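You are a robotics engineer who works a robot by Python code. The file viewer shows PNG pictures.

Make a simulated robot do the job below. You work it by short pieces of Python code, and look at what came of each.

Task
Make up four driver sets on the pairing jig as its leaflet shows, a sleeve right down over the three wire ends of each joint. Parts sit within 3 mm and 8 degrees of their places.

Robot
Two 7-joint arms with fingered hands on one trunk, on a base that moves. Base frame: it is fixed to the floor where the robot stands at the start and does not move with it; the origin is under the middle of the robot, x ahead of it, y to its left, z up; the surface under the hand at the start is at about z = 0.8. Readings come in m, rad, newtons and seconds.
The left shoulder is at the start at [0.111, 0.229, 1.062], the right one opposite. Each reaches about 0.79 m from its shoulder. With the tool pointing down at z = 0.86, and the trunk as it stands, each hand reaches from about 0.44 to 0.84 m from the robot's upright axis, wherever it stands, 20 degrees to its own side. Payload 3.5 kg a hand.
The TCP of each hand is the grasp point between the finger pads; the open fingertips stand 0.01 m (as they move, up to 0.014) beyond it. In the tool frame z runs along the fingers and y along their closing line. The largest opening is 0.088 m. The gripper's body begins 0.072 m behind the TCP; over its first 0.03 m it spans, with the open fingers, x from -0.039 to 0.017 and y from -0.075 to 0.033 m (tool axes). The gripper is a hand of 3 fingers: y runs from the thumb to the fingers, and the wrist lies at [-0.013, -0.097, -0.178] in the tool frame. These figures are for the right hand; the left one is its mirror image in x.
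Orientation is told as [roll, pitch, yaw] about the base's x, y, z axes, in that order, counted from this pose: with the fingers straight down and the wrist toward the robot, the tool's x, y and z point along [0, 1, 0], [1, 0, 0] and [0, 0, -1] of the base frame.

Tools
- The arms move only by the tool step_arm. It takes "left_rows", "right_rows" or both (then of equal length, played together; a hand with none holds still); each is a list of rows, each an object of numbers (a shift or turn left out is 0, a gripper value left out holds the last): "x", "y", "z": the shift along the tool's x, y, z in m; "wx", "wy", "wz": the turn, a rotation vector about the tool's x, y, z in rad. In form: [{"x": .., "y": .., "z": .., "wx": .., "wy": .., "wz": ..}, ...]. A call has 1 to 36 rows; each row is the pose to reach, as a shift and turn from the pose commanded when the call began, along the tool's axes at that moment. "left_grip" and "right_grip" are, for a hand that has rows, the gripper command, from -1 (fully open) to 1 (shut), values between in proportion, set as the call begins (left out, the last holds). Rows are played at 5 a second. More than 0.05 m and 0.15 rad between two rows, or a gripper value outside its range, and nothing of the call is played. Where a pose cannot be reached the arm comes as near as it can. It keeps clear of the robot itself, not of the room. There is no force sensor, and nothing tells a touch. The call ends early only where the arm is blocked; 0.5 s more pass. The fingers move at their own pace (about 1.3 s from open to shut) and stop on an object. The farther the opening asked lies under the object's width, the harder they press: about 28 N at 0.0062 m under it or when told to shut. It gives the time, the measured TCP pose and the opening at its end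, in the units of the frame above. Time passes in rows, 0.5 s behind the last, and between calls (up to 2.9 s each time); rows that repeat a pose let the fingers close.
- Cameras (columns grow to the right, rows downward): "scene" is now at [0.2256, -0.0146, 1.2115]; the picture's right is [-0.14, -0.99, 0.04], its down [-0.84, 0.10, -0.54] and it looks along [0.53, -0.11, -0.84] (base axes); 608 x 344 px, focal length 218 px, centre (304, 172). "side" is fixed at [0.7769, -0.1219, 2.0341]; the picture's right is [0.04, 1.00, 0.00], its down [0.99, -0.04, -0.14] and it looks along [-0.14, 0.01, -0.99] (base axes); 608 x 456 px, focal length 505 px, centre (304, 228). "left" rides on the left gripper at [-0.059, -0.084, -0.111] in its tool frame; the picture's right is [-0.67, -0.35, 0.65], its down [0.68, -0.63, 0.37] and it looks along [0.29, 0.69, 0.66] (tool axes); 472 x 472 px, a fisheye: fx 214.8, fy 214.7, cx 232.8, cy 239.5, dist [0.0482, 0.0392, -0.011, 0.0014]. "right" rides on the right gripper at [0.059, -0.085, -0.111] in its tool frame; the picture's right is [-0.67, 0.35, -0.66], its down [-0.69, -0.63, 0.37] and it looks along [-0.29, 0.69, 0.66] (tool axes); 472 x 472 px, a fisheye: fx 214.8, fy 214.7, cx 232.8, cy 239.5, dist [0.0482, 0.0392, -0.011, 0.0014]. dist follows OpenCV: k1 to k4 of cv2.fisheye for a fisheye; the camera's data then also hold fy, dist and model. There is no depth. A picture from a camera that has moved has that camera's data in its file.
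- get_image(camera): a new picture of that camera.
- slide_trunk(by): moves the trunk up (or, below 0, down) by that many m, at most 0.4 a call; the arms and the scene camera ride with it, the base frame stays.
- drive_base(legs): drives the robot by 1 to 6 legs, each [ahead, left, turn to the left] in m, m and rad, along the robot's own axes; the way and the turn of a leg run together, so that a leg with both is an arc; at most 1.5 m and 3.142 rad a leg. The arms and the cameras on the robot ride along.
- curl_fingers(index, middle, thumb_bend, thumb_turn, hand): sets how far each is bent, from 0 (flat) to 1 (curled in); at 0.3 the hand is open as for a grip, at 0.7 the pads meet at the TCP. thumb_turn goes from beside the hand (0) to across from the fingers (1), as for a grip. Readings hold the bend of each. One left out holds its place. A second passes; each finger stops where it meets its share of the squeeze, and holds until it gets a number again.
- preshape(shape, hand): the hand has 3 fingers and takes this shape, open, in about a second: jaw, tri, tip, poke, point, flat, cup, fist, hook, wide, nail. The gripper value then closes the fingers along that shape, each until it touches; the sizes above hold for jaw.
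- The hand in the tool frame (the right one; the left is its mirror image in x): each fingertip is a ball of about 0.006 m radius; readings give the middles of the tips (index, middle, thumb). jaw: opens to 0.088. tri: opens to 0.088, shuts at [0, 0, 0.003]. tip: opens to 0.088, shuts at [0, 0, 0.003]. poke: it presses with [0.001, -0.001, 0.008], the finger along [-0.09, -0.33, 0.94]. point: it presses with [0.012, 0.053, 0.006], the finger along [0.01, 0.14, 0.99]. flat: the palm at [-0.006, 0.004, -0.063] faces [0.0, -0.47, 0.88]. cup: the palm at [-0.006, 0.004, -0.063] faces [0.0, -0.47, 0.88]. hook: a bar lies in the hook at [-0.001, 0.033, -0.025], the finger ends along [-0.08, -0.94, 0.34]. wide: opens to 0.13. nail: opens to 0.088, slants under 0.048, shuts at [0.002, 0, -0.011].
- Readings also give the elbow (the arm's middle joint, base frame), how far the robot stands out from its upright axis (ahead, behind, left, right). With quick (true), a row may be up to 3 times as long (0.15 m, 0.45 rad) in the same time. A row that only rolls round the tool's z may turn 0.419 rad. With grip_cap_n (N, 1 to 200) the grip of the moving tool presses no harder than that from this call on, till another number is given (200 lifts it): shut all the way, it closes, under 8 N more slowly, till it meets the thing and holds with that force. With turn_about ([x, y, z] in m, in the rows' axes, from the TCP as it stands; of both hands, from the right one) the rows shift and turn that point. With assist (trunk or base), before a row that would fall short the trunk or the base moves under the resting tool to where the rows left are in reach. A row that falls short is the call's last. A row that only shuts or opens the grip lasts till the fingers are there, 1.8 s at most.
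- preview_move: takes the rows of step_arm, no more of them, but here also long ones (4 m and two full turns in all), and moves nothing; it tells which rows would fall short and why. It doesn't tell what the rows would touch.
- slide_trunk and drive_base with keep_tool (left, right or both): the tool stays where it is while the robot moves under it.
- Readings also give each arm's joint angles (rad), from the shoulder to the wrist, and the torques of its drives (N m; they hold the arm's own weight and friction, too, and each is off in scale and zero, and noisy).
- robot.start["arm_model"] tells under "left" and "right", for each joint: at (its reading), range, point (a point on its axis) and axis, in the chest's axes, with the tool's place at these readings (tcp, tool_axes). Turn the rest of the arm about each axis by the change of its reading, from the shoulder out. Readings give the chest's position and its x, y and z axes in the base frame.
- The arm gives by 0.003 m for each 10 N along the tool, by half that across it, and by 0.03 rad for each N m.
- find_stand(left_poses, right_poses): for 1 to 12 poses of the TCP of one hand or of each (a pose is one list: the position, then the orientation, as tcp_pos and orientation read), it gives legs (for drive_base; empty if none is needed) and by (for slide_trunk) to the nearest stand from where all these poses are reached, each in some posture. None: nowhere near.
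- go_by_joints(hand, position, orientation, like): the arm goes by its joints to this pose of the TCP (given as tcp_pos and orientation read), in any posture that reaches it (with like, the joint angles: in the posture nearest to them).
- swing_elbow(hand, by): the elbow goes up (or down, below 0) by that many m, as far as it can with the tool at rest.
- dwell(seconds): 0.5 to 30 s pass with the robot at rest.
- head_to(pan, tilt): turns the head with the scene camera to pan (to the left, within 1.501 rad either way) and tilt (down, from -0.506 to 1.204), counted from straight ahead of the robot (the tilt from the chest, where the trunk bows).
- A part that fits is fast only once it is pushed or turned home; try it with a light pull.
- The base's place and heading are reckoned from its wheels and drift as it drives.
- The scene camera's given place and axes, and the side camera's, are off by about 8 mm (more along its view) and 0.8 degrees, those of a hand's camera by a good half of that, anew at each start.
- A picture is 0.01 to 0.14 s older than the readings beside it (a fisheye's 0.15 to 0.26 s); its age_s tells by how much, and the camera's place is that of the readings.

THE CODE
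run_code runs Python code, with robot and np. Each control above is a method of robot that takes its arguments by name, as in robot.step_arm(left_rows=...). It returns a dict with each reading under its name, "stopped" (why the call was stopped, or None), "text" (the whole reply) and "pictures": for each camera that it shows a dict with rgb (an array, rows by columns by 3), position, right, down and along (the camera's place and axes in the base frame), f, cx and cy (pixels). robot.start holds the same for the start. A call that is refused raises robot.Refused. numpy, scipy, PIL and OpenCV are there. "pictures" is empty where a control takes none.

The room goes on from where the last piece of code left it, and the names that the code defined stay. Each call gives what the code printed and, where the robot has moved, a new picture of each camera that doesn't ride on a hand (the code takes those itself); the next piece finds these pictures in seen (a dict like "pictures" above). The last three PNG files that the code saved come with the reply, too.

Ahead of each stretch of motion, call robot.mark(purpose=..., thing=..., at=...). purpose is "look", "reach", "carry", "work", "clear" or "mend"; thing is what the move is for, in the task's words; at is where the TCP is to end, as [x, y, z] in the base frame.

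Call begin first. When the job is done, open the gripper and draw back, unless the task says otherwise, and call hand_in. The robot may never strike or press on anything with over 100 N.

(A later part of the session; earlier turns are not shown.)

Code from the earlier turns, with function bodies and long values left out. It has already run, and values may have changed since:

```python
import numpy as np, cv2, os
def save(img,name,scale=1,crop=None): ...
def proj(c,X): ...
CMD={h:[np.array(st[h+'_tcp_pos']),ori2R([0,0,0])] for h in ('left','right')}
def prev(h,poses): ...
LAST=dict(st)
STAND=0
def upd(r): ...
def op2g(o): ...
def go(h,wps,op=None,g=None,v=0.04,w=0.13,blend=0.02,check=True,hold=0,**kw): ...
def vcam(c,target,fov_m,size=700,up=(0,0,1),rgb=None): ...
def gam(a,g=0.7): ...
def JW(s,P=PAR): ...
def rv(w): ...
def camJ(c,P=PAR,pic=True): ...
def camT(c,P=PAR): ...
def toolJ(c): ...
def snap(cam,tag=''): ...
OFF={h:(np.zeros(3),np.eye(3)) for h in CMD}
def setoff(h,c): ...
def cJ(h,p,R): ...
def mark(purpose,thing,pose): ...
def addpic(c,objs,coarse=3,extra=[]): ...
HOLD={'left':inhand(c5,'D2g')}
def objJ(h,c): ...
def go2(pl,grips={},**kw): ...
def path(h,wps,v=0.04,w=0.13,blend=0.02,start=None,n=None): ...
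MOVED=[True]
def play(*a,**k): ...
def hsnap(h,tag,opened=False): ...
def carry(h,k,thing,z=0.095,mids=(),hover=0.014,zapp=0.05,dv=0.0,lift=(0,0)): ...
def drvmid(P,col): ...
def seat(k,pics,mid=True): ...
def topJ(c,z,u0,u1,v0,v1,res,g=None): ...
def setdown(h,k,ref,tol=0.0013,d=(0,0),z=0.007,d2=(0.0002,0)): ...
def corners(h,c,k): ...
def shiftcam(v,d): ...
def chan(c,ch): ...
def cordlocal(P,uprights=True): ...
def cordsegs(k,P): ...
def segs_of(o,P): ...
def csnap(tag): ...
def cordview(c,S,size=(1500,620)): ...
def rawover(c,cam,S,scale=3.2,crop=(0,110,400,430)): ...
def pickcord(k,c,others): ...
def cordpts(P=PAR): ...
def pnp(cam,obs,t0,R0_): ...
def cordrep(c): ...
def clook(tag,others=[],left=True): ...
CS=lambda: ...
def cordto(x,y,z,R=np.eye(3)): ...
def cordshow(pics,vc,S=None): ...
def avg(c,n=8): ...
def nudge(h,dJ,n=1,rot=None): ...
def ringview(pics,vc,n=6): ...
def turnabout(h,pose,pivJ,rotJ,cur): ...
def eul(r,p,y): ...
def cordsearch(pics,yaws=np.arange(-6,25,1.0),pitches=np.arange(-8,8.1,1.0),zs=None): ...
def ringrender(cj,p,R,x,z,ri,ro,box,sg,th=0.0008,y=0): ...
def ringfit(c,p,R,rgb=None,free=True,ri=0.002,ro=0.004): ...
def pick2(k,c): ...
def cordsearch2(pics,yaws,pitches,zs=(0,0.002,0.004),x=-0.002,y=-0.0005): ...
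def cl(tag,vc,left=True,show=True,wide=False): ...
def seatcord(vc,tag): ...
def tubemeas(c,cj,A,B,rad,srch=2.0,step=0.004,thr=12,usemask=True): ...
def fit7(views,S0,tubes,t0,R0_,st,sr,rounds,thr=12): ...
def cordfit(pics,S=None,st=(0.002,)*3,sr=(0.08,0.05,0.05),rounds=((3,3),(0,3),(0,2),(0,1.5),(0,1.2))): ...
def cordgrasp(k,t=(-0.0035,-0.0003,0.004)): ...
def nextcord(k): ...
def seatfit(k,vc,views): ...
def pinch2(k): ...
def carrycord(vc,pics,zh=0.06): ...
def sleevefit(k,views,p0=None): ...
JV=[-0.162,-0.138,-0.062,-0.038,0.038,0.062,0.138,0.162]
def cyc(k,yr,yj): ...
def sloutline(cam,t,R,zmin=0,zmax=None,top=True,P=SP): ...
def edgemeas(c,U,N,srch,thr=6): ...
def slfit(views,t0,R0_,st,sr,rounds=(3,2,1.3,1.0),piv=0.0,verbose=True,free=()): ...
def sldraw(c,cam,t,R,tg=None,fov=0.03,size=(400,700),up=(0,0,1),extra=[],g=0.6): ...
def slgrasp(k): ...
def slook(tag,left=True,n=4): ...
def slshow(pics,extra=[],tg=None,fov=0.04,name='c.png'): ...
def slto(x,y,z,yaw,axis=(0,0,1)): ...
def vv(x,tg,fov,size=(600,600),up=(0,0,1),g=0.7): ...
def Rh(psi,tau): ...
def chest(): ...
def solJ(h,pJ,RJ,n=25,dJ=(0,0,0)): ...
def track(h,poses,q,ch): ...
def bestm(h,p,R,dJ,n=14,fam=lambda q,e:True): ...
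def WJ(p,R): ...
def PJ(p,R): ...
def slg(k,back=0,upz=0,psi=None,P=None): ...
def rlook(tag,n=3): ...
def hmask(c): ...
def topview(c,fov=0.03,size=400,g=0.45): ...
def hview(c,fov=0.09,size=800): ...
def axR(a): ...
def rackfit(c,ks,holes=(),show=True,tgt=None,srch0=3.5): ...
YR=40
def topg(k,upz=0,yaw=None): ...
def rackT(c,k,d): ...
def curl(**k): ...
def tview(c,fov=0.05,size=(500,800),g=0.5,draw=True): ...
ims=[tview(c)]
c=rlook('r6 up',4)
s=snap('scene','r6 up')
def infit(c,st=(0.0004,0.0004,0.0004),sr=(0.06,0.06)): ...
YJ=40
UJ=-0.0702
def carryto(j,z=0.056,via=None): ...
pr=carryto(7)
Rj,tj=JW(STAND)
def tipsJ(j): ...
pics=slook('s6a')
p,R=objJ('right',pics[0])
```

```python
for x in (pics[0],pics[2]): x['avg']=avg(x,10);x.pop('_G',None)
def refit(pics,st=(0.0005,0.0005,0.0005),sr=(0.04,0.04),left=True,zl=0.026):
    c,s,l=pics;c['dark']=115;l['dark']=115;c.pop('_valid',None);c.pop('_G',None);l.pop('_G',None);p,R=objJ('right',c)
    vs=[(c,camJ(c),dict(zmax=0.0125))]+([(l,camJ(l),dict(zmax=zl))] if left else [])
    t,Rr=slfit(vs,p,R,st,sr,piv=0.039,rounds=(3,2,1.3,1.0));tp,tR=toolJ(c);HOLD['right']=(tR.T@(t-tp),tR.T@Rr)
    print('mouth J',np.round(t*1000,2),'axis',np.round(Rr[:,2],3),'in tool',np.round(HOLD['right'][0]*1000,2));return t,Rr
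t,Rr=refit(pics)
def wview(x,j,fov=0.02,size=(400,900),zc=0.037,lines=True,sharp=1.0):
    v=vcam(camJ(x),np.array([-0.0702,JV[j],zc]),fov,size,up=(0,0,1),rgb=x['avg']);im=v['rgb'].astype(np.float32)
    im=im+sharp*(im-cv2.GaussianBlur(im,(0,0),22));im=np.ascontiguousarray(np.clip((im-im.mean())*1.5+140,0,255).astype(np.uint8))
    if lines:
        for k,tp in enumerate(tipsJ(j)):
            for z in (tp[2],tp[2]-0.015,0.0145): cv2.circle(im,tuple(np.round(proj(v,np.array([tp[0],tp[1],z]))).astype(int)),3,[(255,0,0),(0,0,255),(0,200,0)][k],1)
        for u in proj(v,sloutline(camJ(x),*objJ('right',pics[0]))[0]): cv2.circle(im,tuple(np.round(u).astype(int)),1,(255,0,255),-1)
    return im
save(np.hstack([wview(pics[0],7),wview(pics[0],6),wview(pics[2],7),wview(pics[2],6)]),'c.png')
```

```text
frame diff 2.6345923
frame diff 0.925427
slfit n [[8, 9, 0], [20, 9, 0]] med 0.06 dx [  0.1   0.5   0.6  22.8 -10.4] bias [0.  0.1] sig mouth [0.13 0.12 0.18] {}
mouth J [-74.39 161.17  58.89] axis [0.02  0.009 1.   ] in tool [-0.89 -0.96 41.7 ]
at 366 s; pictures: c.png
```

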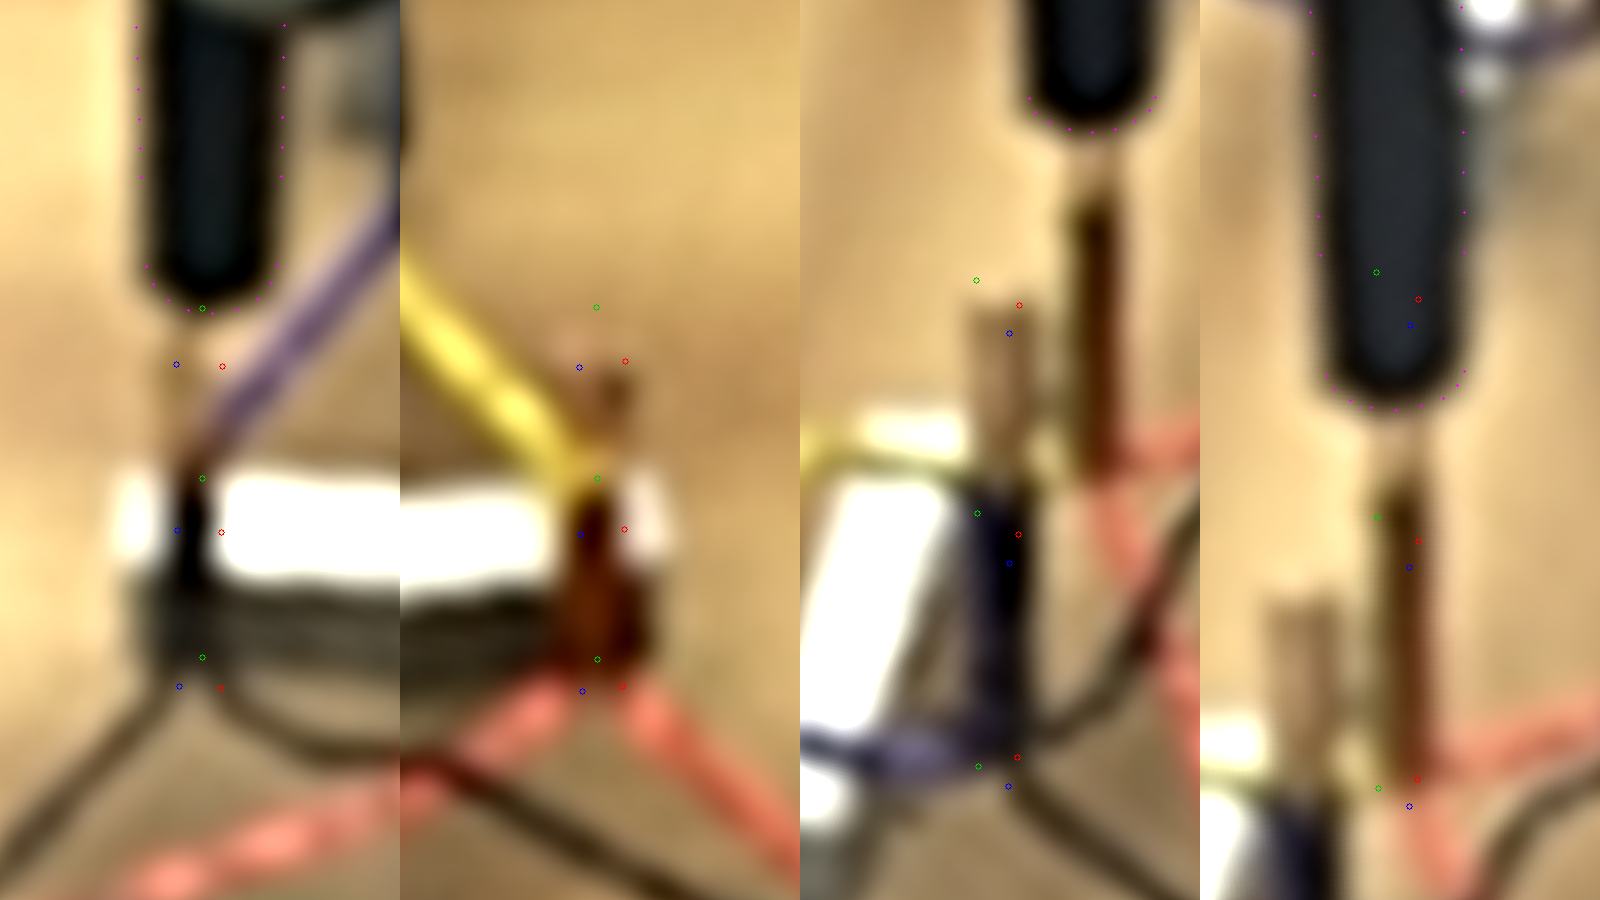

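```python
E=slto(-0.0702,0.1623,0.049,YJ)
go('right',[slto(-0.0702,0.1623,0.053,YJ),E],v=0.005,blend=0.002)
pics=slook('s6b',n=6);t,Rr=refit(pics)
save(np.hstack([wview(pics[0],7,zc=0.042),wview(pics[2],7,zc=0.042),tview(pics[0],size=(500,900))]),'c.png')
```

```text
right t 367.5 tcp [ 0.4935 -0.0359  0.9004] ori [-0.024 -0.075  0.915] err mm [ 0.3 -0.9  2.8] rot mrad [1. 5. 2.] open 0.0
306 s6b {'jig': (165, 0.13)} [-0.16 -0.46 -1.17  1.13  0.14  1.39]
offset mm [-0.5  1.1 -2.3] mrad [-3.4 -3.2 -3.7]
307 s6b {'jig': (102, 0.11)} [ 0.34 -0.03  0.01 -0.13  0.81 -0.44]
308 s6b {'jig': (139, 0.1)} [-0.53 -0.98 -0.12  1.66  1.4   0.97]
[[0.0041, 0.0071, 0.0029], [-0.0094, 0.0068, 0.0038], [0.0009, -0.0059, 0.0023]] 0.0 [-72.6 161.6  89.7]
slfit n [[8, 9, 0], [20, 9, 0]] med 0.08 dx [-0.1  0.2  0.3 -6.2 -3.1] bias [0.04 0.05] sig mouth [0.14 0.13 0.2 ] {}
mouth J [-69.6  161.63  48.32] axis [ 0.003 -0.008  1.   ] in tool [-0.88 -0.92 41.42]
at 368 s; pictures: scene, side, c.png
```

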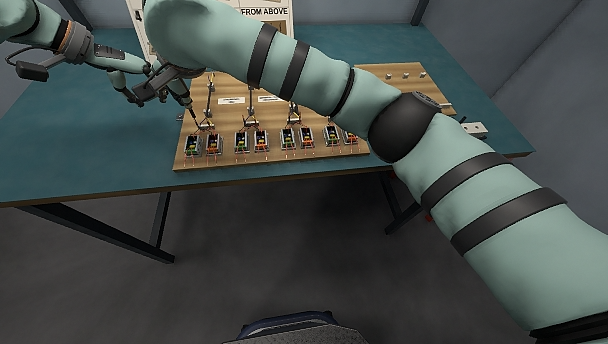

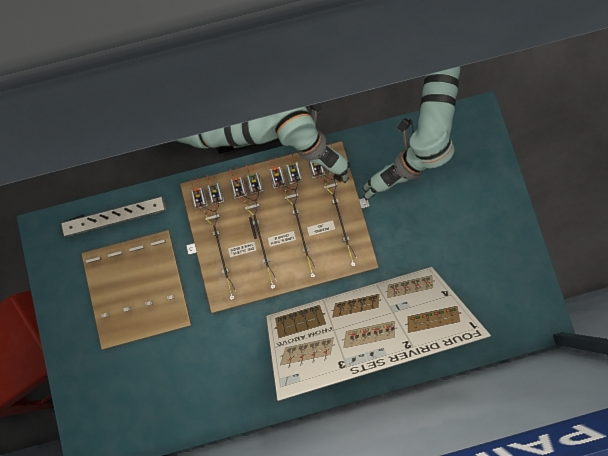

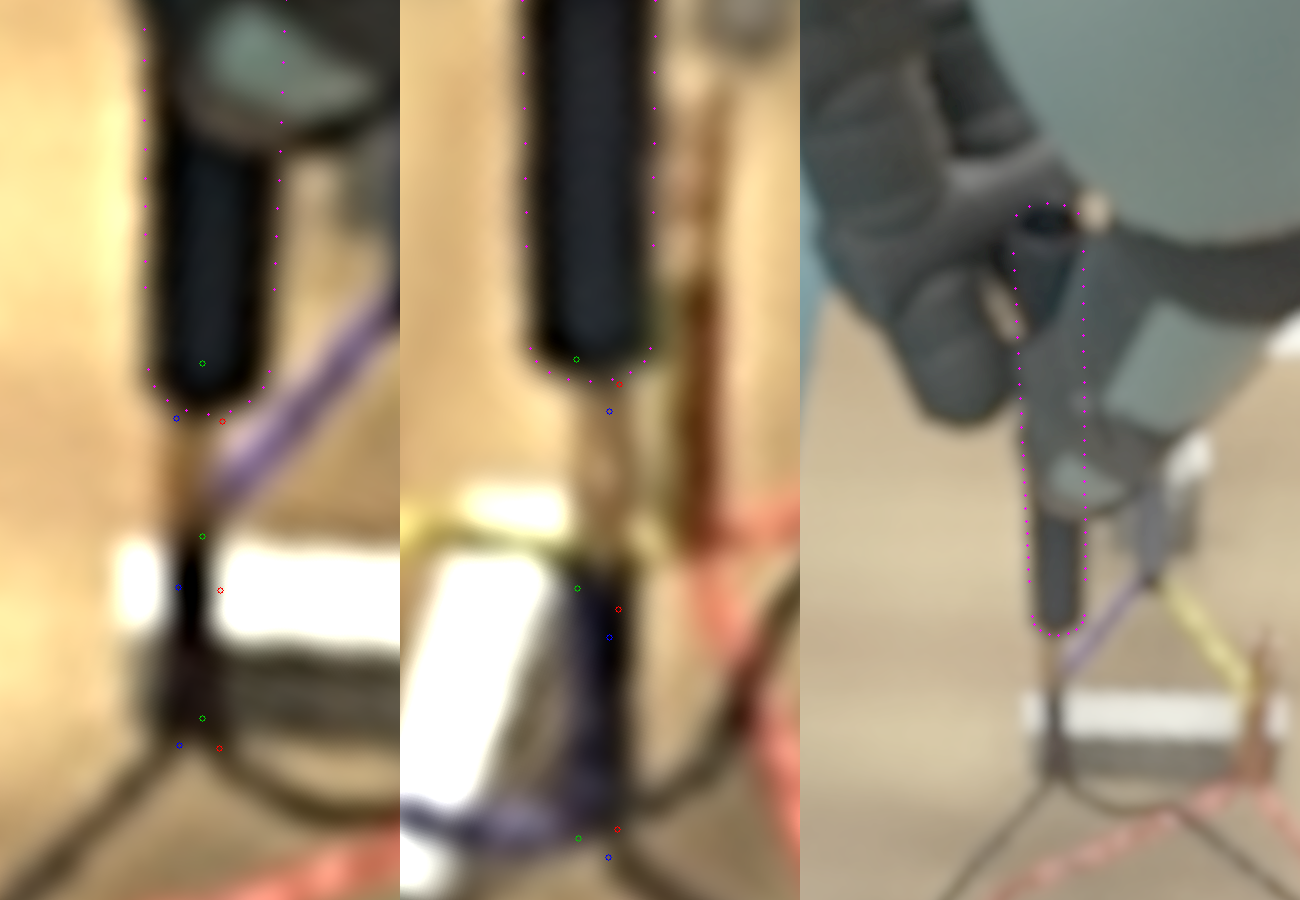

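```python
mark('work','sleeve down over the three wire ends',slto(-0.0702,0.1623,0.0145,YJ))
dx=np.array([-0.0005,0.0006,0])
play({'right':[nudge('right',dx+[0,0,-0.0006]),nudge('right',dx+[0,0,-0.0012]),nudge('right',dx+[0,0,-0.003]),nudge('right',dx+[0,0,-0.0055])]})
pics=slook('s6c',n=6);t,Rr=refit(pics)
save(np.hstack([wview(pics[0],7,zc=0.040),wview(pics[2],7,zc=0.040),tview(pics[0],size=(500,900))]),'c.png')
```

```text
right t 369.1 tcp [ 0.4924 -0.0338  0.8959] ori [-0.022 -0.075  0.915] err mm [-0.1  0.7  3.8] rot mrad [2. 6. 2.] open 0.0
309 s6c {'jig': (162, 0.12)} [ 0.16 -1.41 -1.72  0.22 -0.21  1.01]
offset mm [-0.5  0.2 -2.3] mrad [-3.1 -3.9 -3.4]
310 s6c {'jig': (93, 0.11)} [ 0.32  0.05 -0.28  0.1   0.43 -0.63]
311 s6c {'jig': (134, 0.1)} [-0.56 -0.96 -0.23  1.09  1.29  0.67]
[[0.0041, 0.0071, 0.0029], [-0.0094, 0.0068, 0.0038], [0.0009, -0.0059, 0.0023]] 0.0 [-72.8 163.1  84.1]
slfit n [[8, 9, 0], [20, 9, 0]] med 0.09 dx [-0.   0.2 -0.1 -3.7 -1. ] bias [0.04 0.06] sig mouth [0.15 0.12 0.21] {}
mouth J [-69.95 163.13  42.68] axis [ 0.001 -0.011  1.   ] in tool [-0.85 -0.96 41.54]
at 370 s; pictures: scene, side, c.png
```

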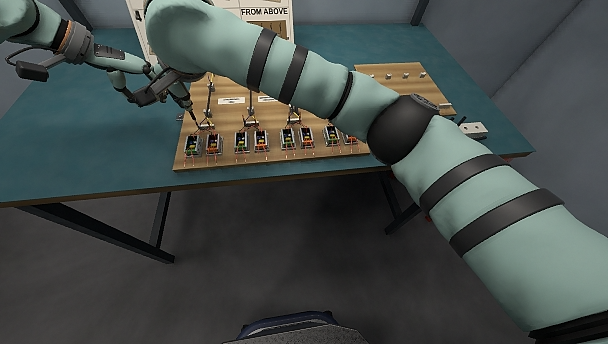

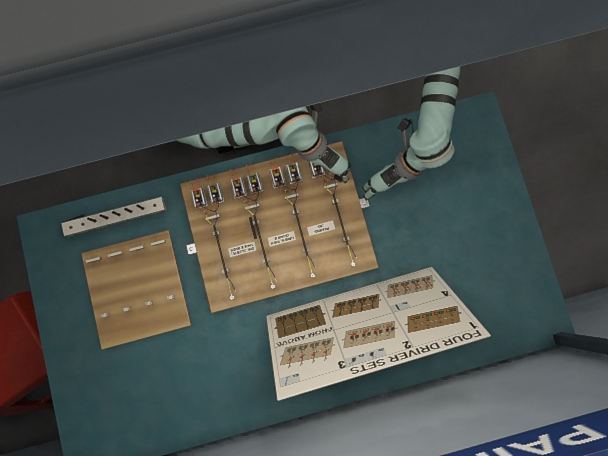

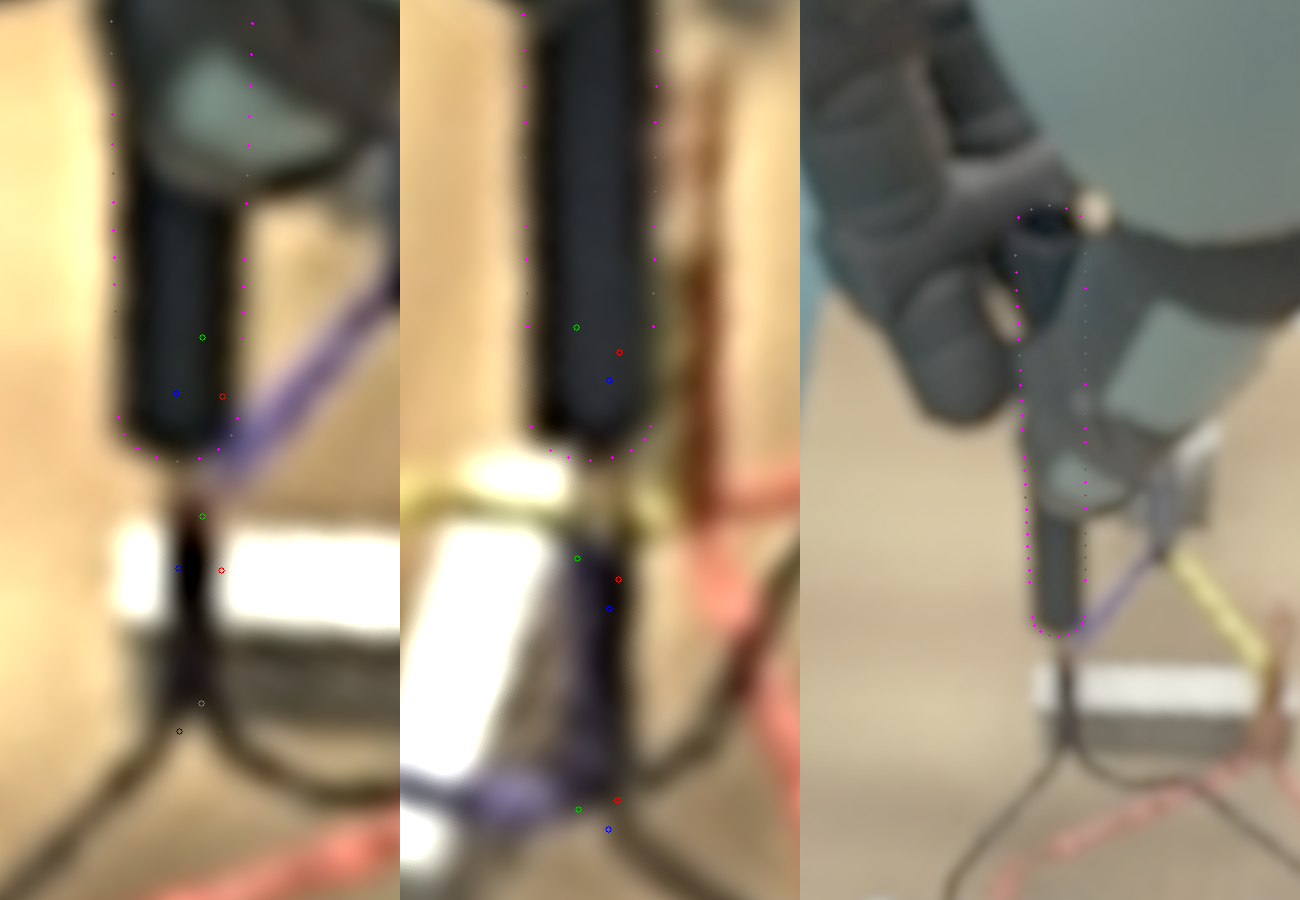

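```python
dx=np.array([-0.0001,-0.0005,0])
play({'right':[nudge('right',dx*min(1,(i+1)/2)+[0,0,-z]) for i,z in enumerate([0.002,0.005,0.008,0.011,0.0135,0.015])]})
pics=slook('s6d',n=6);t,Rr=refit(pics)
save(np.hstack([wview(pics[0],7,zc=0.030),wview(pics[2],7,zc=0.030),tview(pics[0],size=(500,900))]),'c.png')
```

```text
right t 370.9 tcp [ 0.4944 -0.0354  0.8798] ori [-0.024 -0.075  0.915] err mm [ 1.8 -0.4  2.7] rot mrad [1. 5. 2.] open 0.0
312 s6d {'jig': (155, 0.12)} [-0.35 -0.99 -1.43  0.67  0.12 -0.1 ]
offset mm [-0.9  1.5 -1.7] mrad [-3.1 -3.5 -3.5]
313 s6d {'jig': (90, 0.1)} [ 0.2   0.03  0.05 -0.43  0.54 -0.62]
314 s6d {'jig': (132, 0.1)} [-0.45 -0.89 -0.12  1.29  1.39  0.32]
[[0.0041, 0.0071, 0.0029], [-0.0094, 0.0068, 0.0038], [0.0009, -0.0059, 0.0023]] 0.0 [-72.8 161.3  68.6]
slfit n [[8, 8, 0], [20, 8, 0]] med 0.06 dx [ -0.1   0.1  -0.1  -8.7 -17.4] bias [0.07 0.03] sig mouth [0.16 0.12 0.26] {}
mouth J [-70.06 161.94  27.07] axis [ 0.005 -0.03   1.   ] in tool [-0.25 -0.68 41.59]
at 371 s; pictures: scene, side, c.png
```

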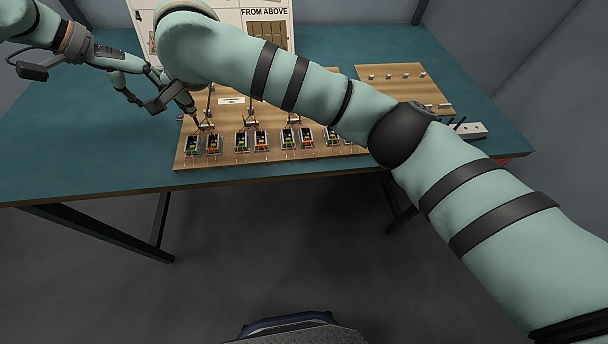

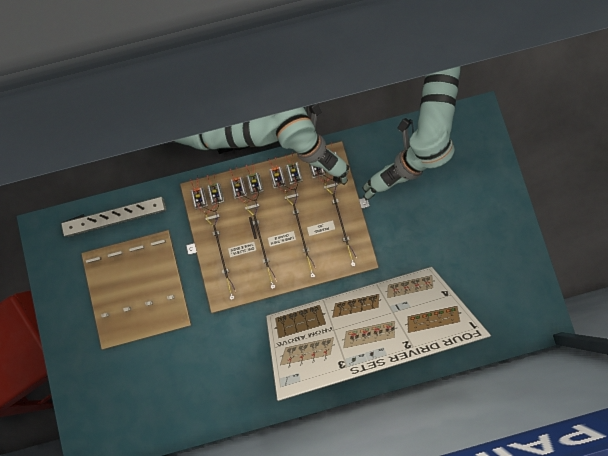

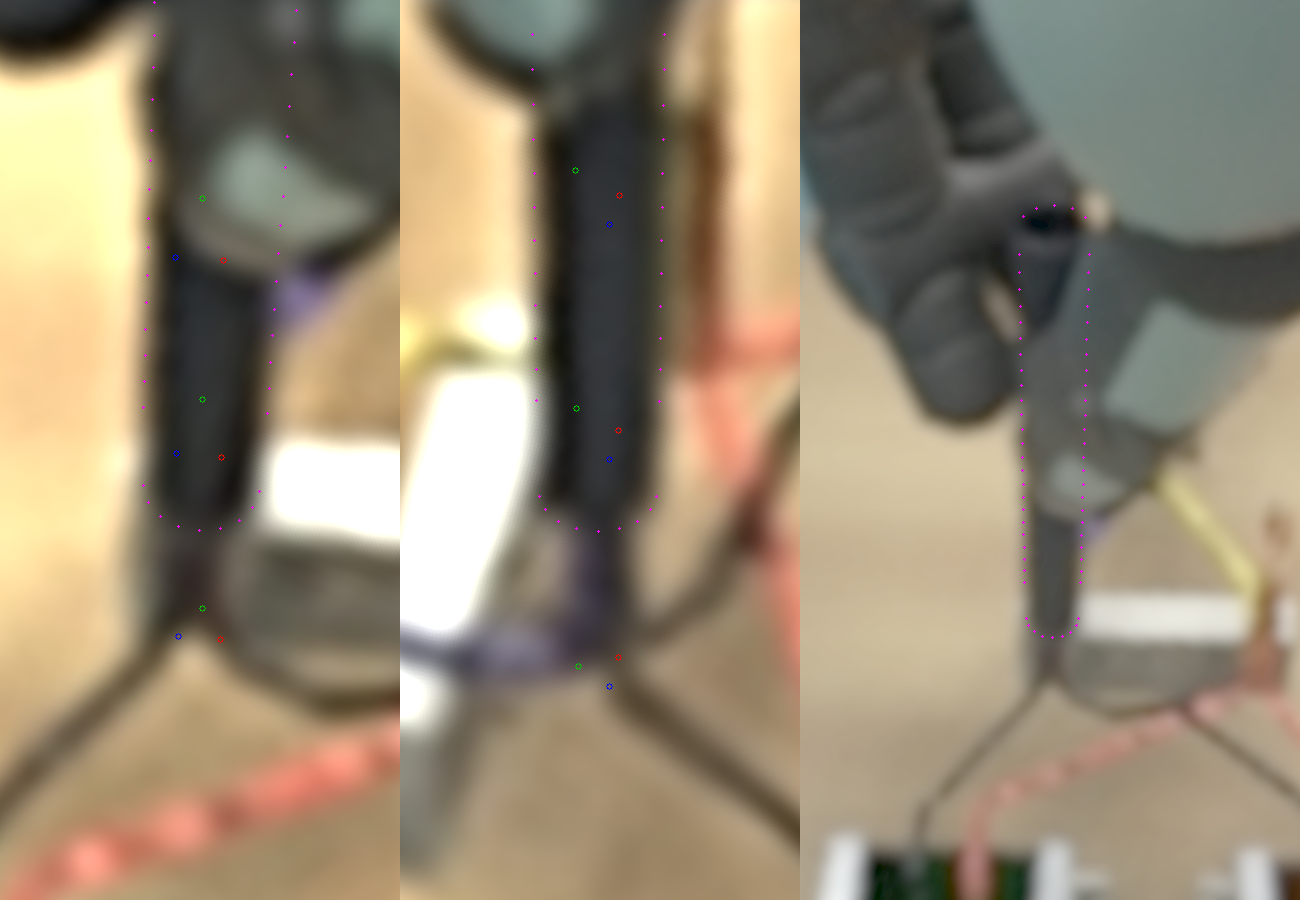

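```python
dx=np.array([0,0.0004,0])
play({'right':[nudge('right',dx*min(1,(i+1)/2)+[0,0,-z]) for i,z in enumerate([0.002,0.005,0.008,0.010,0.0115,0.012])]})
pics=slook('s6e',n=6);t,Rr=refit(pics)
save(np.hstack([wview(pics[0],7,zc=0.025),wview(pics[2],7,zc=0.025),tview(pics[0],size=(500,900))]),'c.png')
print(LAST['right_joint torques'])
```

```text
right t 372.8 tcp [ 0.4932 -0.0354  0.8682] ori [-0.024 -0.075  0.915] err mm [ 0.7 -0.8  3.1] rot mrad [1. 5. 2.] open 0.0
315 s6e {'jig': (147, 0.13)} [ 0.33 -0.54 -0.93  1.21 -0.35  0.06]
offset mm [-0.8  1.6 -2.1] mrad [-3.7 -2.9 -3.4]
316 s6e {'jig': (91, 0.11)} [ 0.15  0.03  0.01 -0.7   0.33 -0.43]
317 s6e {'jig': (132, 0.09)} [-0.5  -0.83 -0.31  0.65  1.36  0.68]
[[0.0041, 0.0071, 0.0029], [-0.0094, 0.0068, 0.0038], [0.0009, -0.0059, 0.0023]] 0.0 [-72.9 161.6  56.9]
slfit n [[8, 9, 0], [18, 9, 0]] med 0.1 dx [-0.2  0.1  0.3 -8.7 14.9] bias [0.07 0.02] sig mouth [0.17 0.15 0.24] {}
mouth J [-69.45 161.82  15.66] axis [-0.012 -0.024  1.   ] in tool [-1.07 -0.42 41.36]
[19.5, 3.1, 6.05, 2.1, -0.07, 0.13, 0.05]
at 373 s; pictures: scene, side, c.png
```

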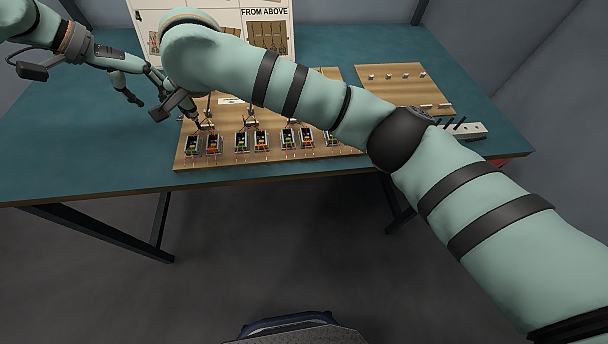

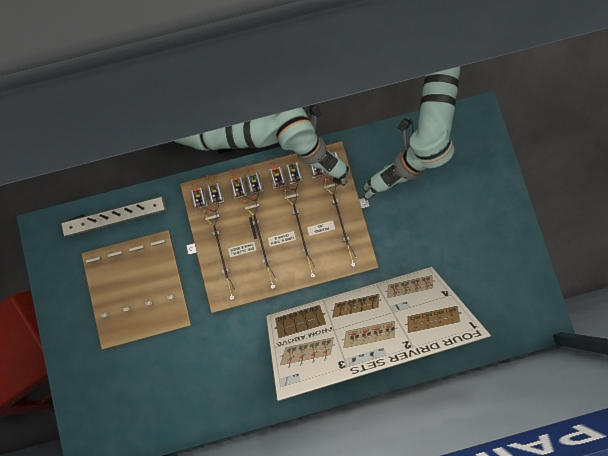

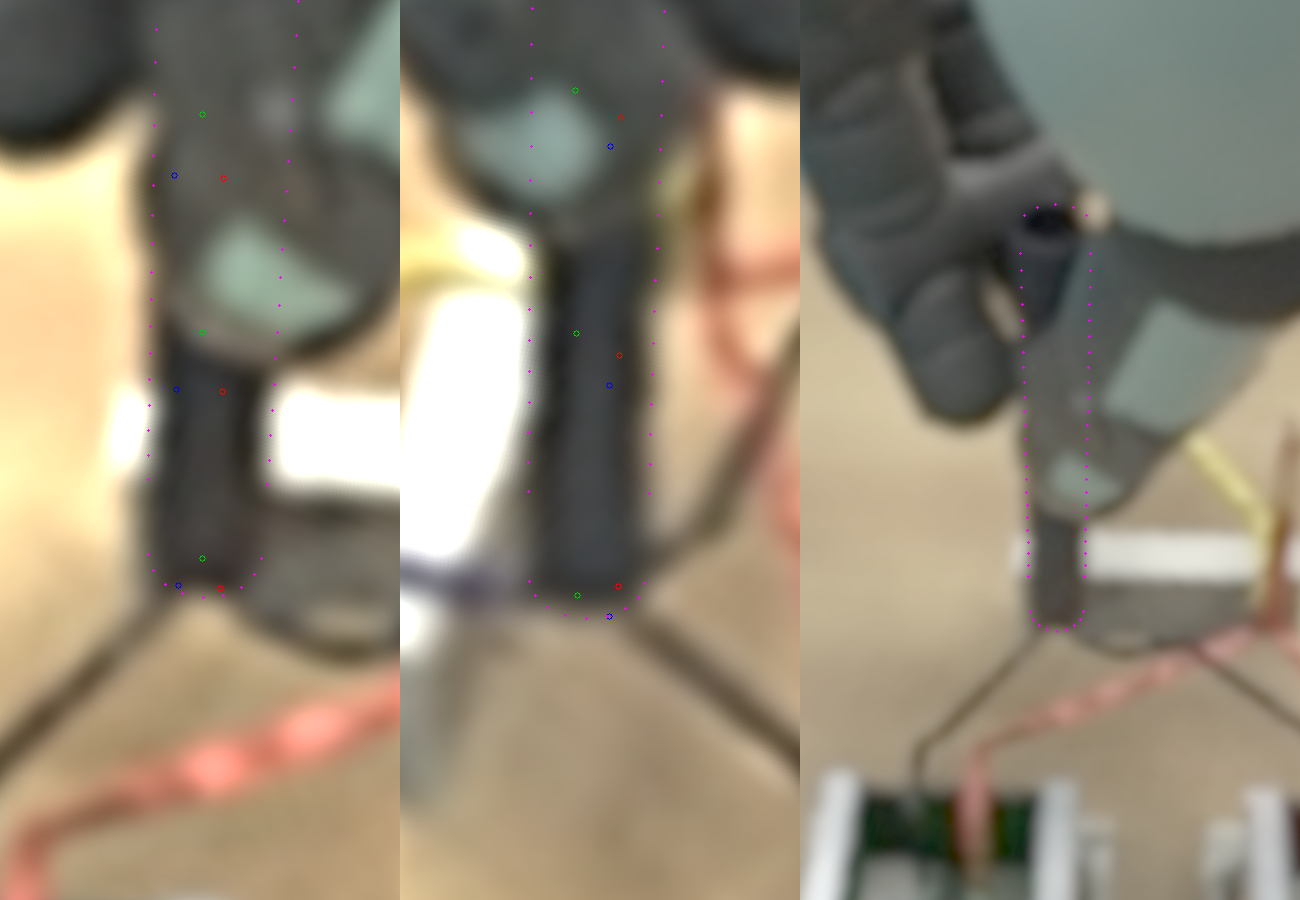

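```python
old=pics
play({'right':[nudge('right',[0,0,-0.0007]),nudge('right',[0,0,-0.0013])]})
pics=slook('s6f',n=6);t,Rr=refit(pics)
def jv(x,j,fov=0.05,size=(600,500)):
    return vv(x,(-0.078,JV[j]-0.003,0.016),fov,size=size,g=0.7)['im']
save(np.vstack([np.hstack([jv(old[0],7),jv(old[2],7)]),np.hstack([jv(pics[0],7),jv(pics[2],7)])]),'c.png')
print(LAST['right_joint torques'])
```

```text
right t 373.8 tcp [ 0.4933 -0.0352  0.8677] ori [-0.024 -0.075  0.915] err mm [ 0.8 -0.6  3.9] rot mrad [1. 5. 2.] open 0.0
318 s6f {'jig': (144, 0.12)} [-0.08 -0.94 -0.64  1.18 -0.44 -0.17]
offset mm [-1.   1.1 -2.8] mrad [-3.7 -2.7 -3.1]
319 s6f {'jig': (89, 0.11)} [ 0.16  0.08 -0.07 -0.51  0.25 -0.55]
320 s6f {'jig': (130, 0.08)} [-0.52 -0.8  -0.37  0.75  1.25  0.6 ]
[[0.0041, 0.0071, 0.0029], [-0.0094, 0.0073, 0.0036], [0.0009, -0.0059, 0.0023]] 0.0 [-72.7 162.   56.3]
slfit n [[8, 9, 0], [19, 9, 0]] med 0.11 dx [-0.1  0.   0.3  9.2 -0.6] bias [0.05 0.01] sig mouth [0.18 0.16 0.25] {}
mouth J [-69.44 161.86  15.41] axis [-0.004 -0.019  1.   ] in tool [-1.18 -0.79 41.01]
[18.64, 3.03, 5.51, 1.71, -0.04, 0.04, 0.02]
at 374 s; pictures: scene, side, c.png
```

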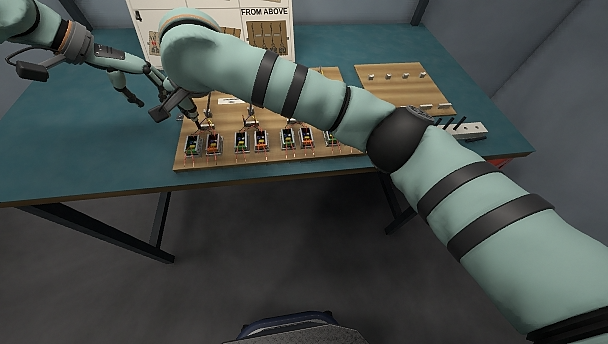

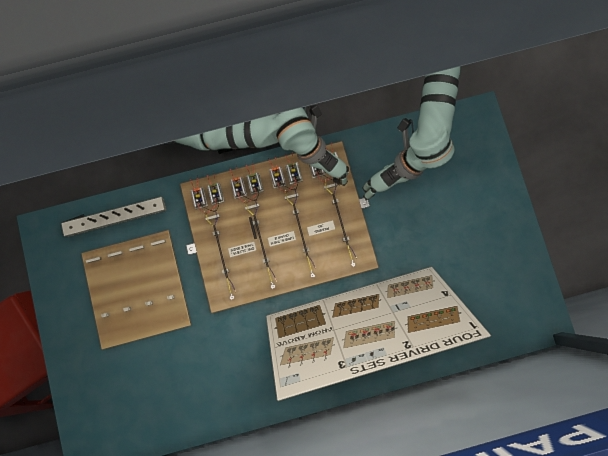

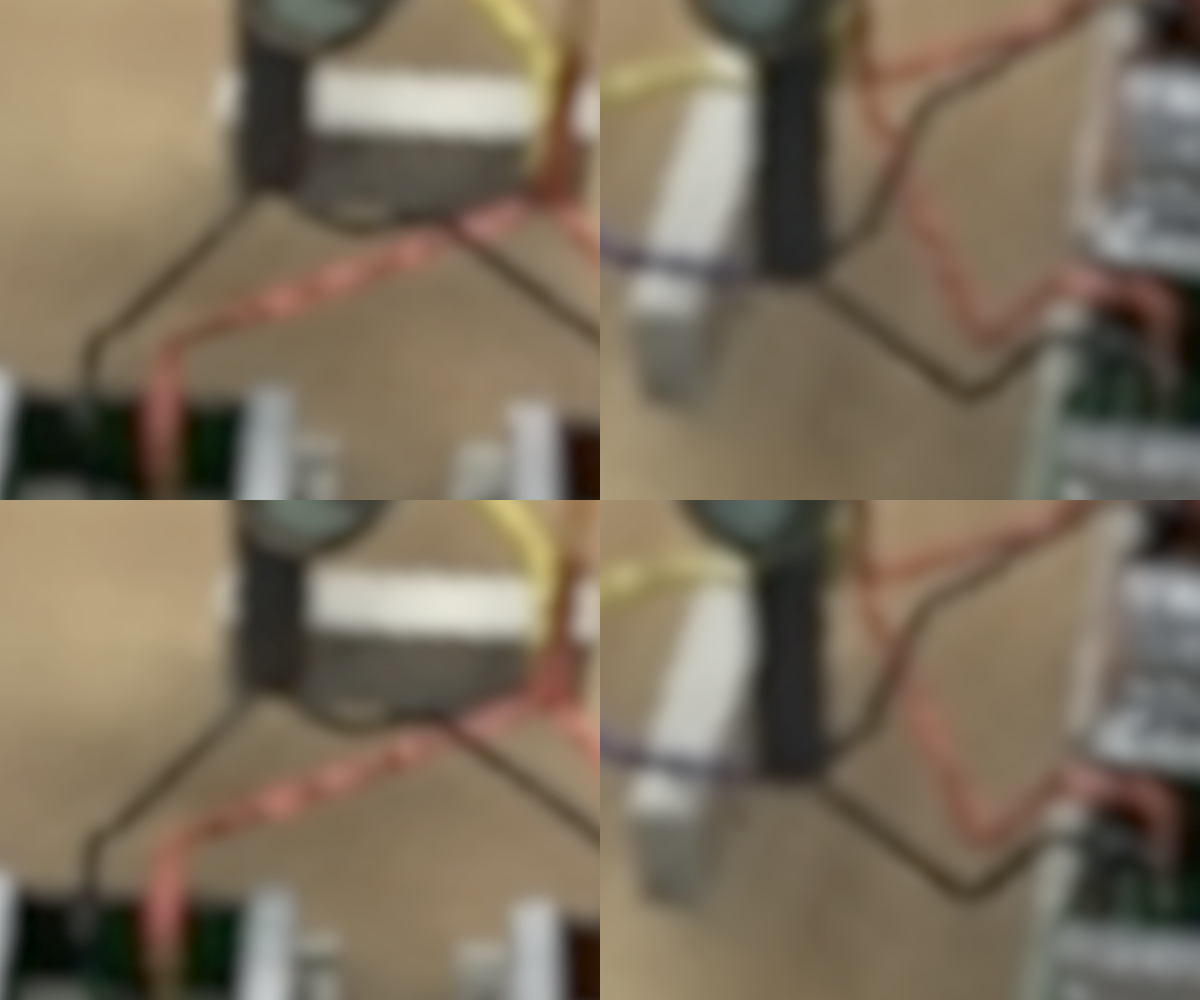

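```python
OFFJ=(OFF['right'][0]+[0,0,0.0007],OFF['right'][1]);OFFR=(np.array([-0.0023,-0.0003,-0.001]),rv(np.array([-0.004,-0.002,-0.0025])));DR=np.array([0.00105,0.0013,-0.0002])
REM=[5,4,3,2,1];HOLES=[7,6,0]
def letgo():
    U=nudge('right',(0,0,0.032));mark('clear','sleeve',U)
    P0=tuple(CMD['right']);return play({'right':[P0,P0]+[nudge('right',(0,0,z)) for z in (0.004,0.012,0.022,0.032)]},{'right':op2g(0.013)},grip_cap_n=10)
def torack(k,leftto=None):
    # one flowing move: open, straight up off the sleeve, over to the rack, down round the next sleeve's top
    P0=tuple(CMD['right']);U=nudge('right',(0,0,0.036));mark('clear','sleeve',U)
    play({'right':[P0]},{'right':op2g(0.014)},grip_cap_n=10)
    OFF['right']=OFFR;p,R=topg(k,0.009);H=cJ('right',p+DR,R);mark('reach','next sleeve',H)
    pr=[nudge('right',(0,0,z)) for z in (0.006,0.018,0.032)]
    st=pr[-1];Rj,tj=JW(STAND);m=Rj.T@(st[0]-tj)
    pr+=path('right',[cJ('right',(m[0]-0.012,m[1]-0.03,0.098),R),cJ('right',p+DR+[0.004,0.02,0.04],R),cJ('right',p+DR+[0,0,0.022],R),H],v=0.042,blend=0.008,start=st)[:-1]
    pr+=[cJ('right',p+DR+[0,0,0.003],R),H] if np.linalg.norm(pr[-1][0]-H[0])>0.008 else [H]
    pl={'right':pr}
    if leftto is not None: pl['left']=[tuple(CMD['left'])]*5+path('left',leftto,n=len(pr)-5)
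    print([tuple(np.round(Rj.T@(p-tj)*1000).astype(int).tolist()) for p,R in pr])
    return go2(pl)
r=torack(5)
c=rlook('r5 hover',4);hmask(c);d=rackfit(c,REM,HOLES);rackT(c,5,d)
l=hsnap('left','s6 free');addpic(l,['jig'],2);l['avg']=avg(l,5)
save(vv(l,(-0.075,0.15,0.035),0.1,size=(900,800))['im'],'b.png')
```

```text
right t 375.7 tcp [ 0.4944 -0.0341  0.8664] ori [-0.024 -0.075  0.915] err mm [1.9 0.5 2.6] rot mrad [1. 5. 2.] open 0.0132
[(-73, 163, 60), (-73, 163, 72), (-73, 163, 86), (-82, 146, 92), (-89, 108, 96), (-92, 68, 95), (-95, 28, 94), (-98, -13, 93), (-101, -53, 92), (-103, -93, 91), (-106, -133, 90), (-109, -174, 89), (-112, -214, 88), (-114, -254, 87), (-117, -294, 86), (-120, -335, 85), (-123, -375, 84), (-126, -413, 78), (-129, -428, 55), (-129, -428, 46), (-129, -428, 43)]
right t 381.0 tcp [ 0.5674 -0.6239  0.8564] ori [-0.004  0.     0.916] err mm [1.8 0.4 3.2] rot mrad [ 2. -1.  3.] open 0.0138
rackfit n 185 211 med 0.1 shift [0.13 0.33 0.05] rot [-1.6 -1.4  2.9] bias [-0.01  0.09] sig [0.18 0.13 0.21]
top in tool [-2.3  1.5 -2.5] axis [-0.004  0.001 -1.   ]
322 s6 free {'jig': (164, 0.15)} [-0.59 -1.33  0.74  0.48  1.6   1.07]
frame diff 1.3958468
at 382 s; pictures: scene, side, c.png, b.png
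```

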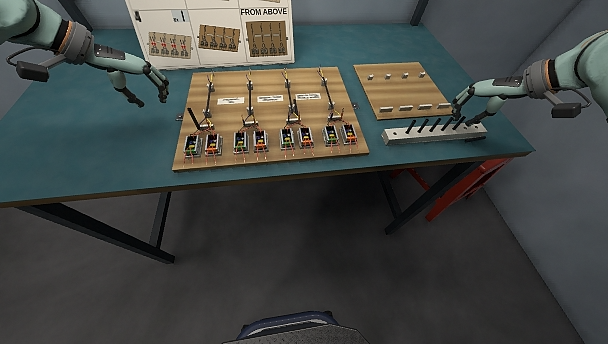

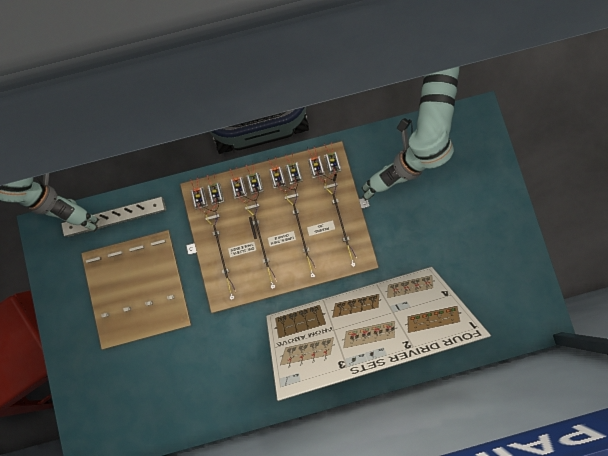

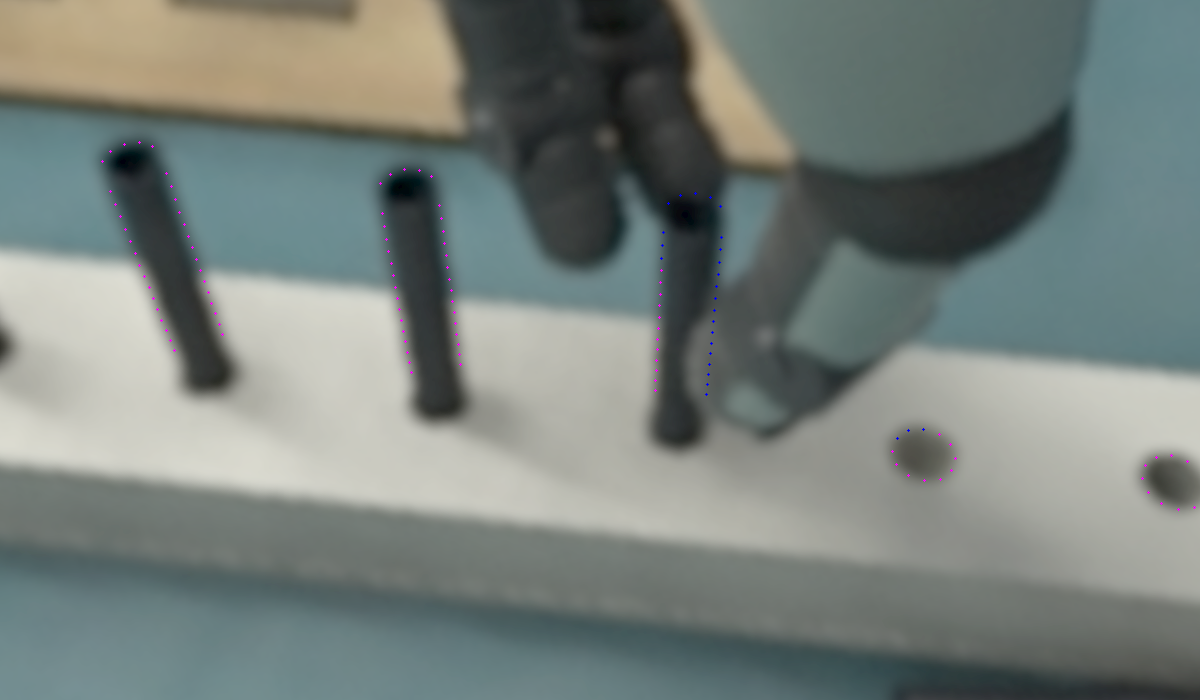

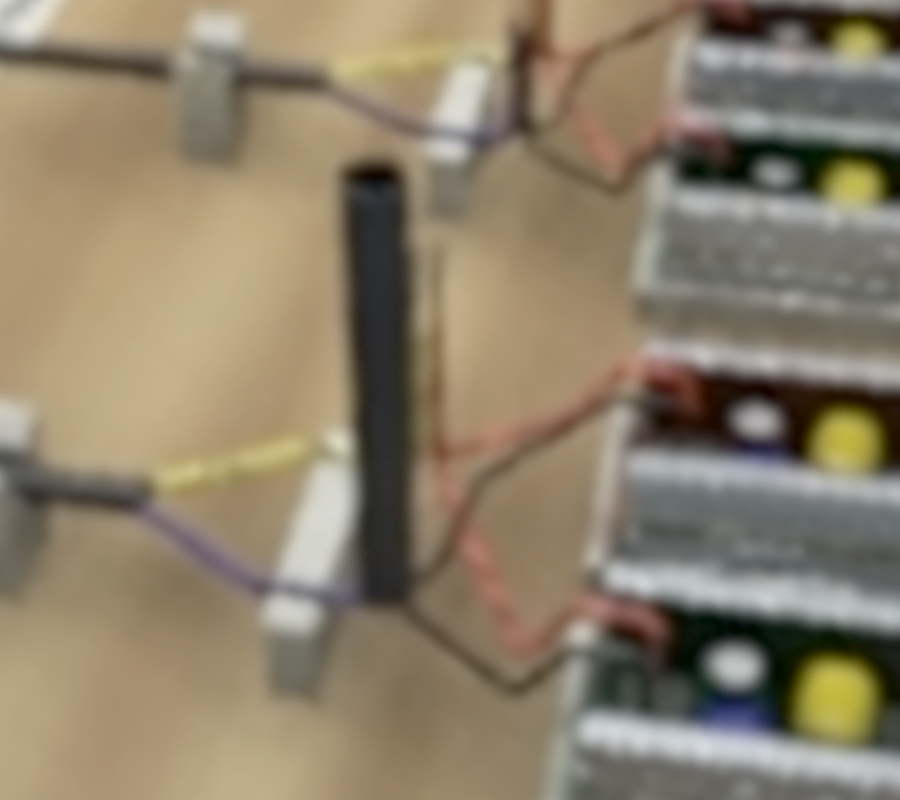

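```python
def grab(k,c,d):
    setoff('right',c);p,R=topg(k,-0.001);G=cJ('right',p+d,R);mark('reach','sleeve',G)
    go('right',[G],v=0.006,op=0.007)
    play({'right':[G]},{},grip_cap_n=3) if False else None
    return G
# the cap has to be set by a move: set it on the way down, with the fingers closing to 7 mm
setoff('right',c);p,R=topg(5,-0.001);G=cJ('right',p+d,R);mark('reach','sleeve',G)
go('right',[G],v=0.006,op=0.007,grip_cap_n=3);print(LAST['right_fingertips'])
r=curl(index=0.695,middle=0.70,thumb_bend=0.715)
for i in range(6):
    f0=np.array(LAST['right_fingertips']);upd(robot.dwell(seconds=0.6));f=np.array(LAST['right_fingertips']);print(LAST['t'],f.tolist(),LAST['right_opening'])
    if np.abs(f-f0).max()<1e-5: break
MOVED[0]=False
c=rlook('r5 shut',4);hmask(c);d=rackfit(c,REM,HOLES,show=False);t,a=rackT(c,5,d)
HOLD['right']=(np.array([-0.002,0.0028,t[2]+0.055]),axR([0,0,-1]));save(tview(c),'c.png')
```

```text
offset mm [-1.7  0.2 -3.7] mrad [-2.6  1.9 -2.4]
right t 382.8 tcp [ 0.5659 -0.6243  0.843 ] ori [0.001 0.    0.914] err mm [0.4 0.6 2.2] rot mrad [ 3. -1.  1.] open 0.0081
[[0.0048, 0.0086, 0.0027], [-0.0093, 0.0093, 0.0027], [0.0, -0.0077, 0.0017]]
 383.8 [[0.0046, 0.0077, 0.0045], [-0.0089, 0.0075, 0.0028], [0.0, -0.0077, 0.0017]] [0.67, 0.68, 0.68, 1.0] 0.0015
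384.4 [[0.0046, 0.0077, 0.0045], [-0.0088, 0.0068, 0.004], [0.0, -0.0077, 0.0017]] 0.0015
385.0 [[0.0046, 0.0077, 0.0045], [-0.0088, 0.0068, 0.004], [-0.0017, -0.0077, 0.0037]] 0.0014
385.6 [[0.0046, 0.0077, 0.0045], [-0.0088, 0.0068, 0.004], [-0.0017, -0.0077, 0.0037]] 0.0014
rackfit n 169 211 med 0.09 shift [-0.    0.83  0.18] rot [-0.9 -0.2  0.8] bias [0.04 0.06] sig [0.18 0.14 0.2 ]
top in tool [ -2.6   2.3 -16.1] axis [-0.001  0.001 -1.   ]
at 386 s; pictures: scene, side, c.png
```

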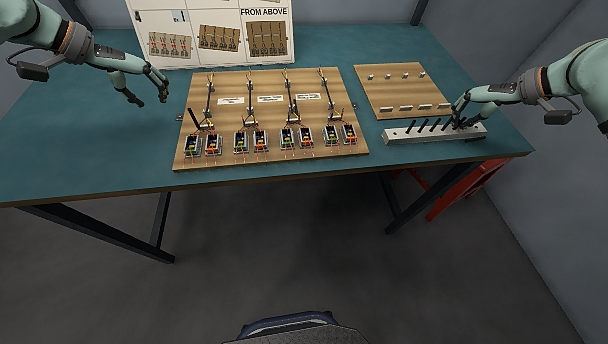

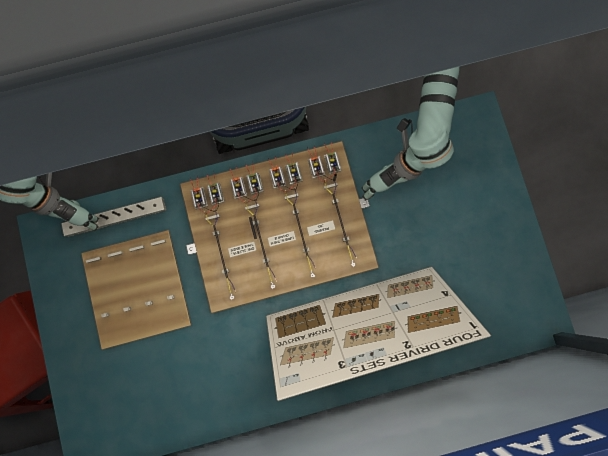

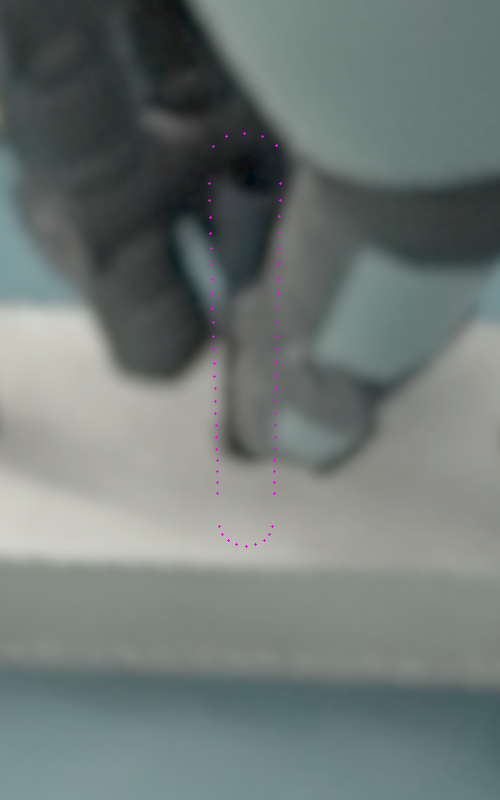

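```python
c=rlook('r5 shut',10);print(LAST['right_fingertips'])
def zview(c,fov=0.035,size=(600,800),gain=2.2):
    ct=camT(c);v=vcam(ct,[-0.002,0.002,0.0],fov,size,up=(0,0,-1),rgb=c['avg']);im=np.ascontiguousarray(gam(np.clip(v['rgb']*gain,0,255).astype(np.uint8),0.7))
    for u in proj(v,sloutline(ct,*HOLD['right'])[0]): cv2.circle(im,tuple(np.round(u).astype(int)),1,(255,0,255),-1)
    return im
s=snap('scene','r5 shut');addpic(s,['jig'],2);s['avg']=avg(s,6);p,R=objJ('right',c)
cprev=[x for x in ims]  # keep
cold=old[0]
save(np.hstack([zview(c),zview(cold),sldraw(s,camJ(s),p,R,tg=p+[0,0,0.035],fov=0.05,size=(500,800))]),'c.png')
```

```text
[[0.0046, 0.0077, 0.0045], [-0.0088, 0.0068, 0.004], [-0.0017, -0.0077, 0.0037]]
325 r5 shut {'jig': (178, 0.09)} [ 0.08 -0.07  0.2  -0.74  0.65 -0.34]
frame diff 0.7982201
at 386 s; pictures: c.png
```

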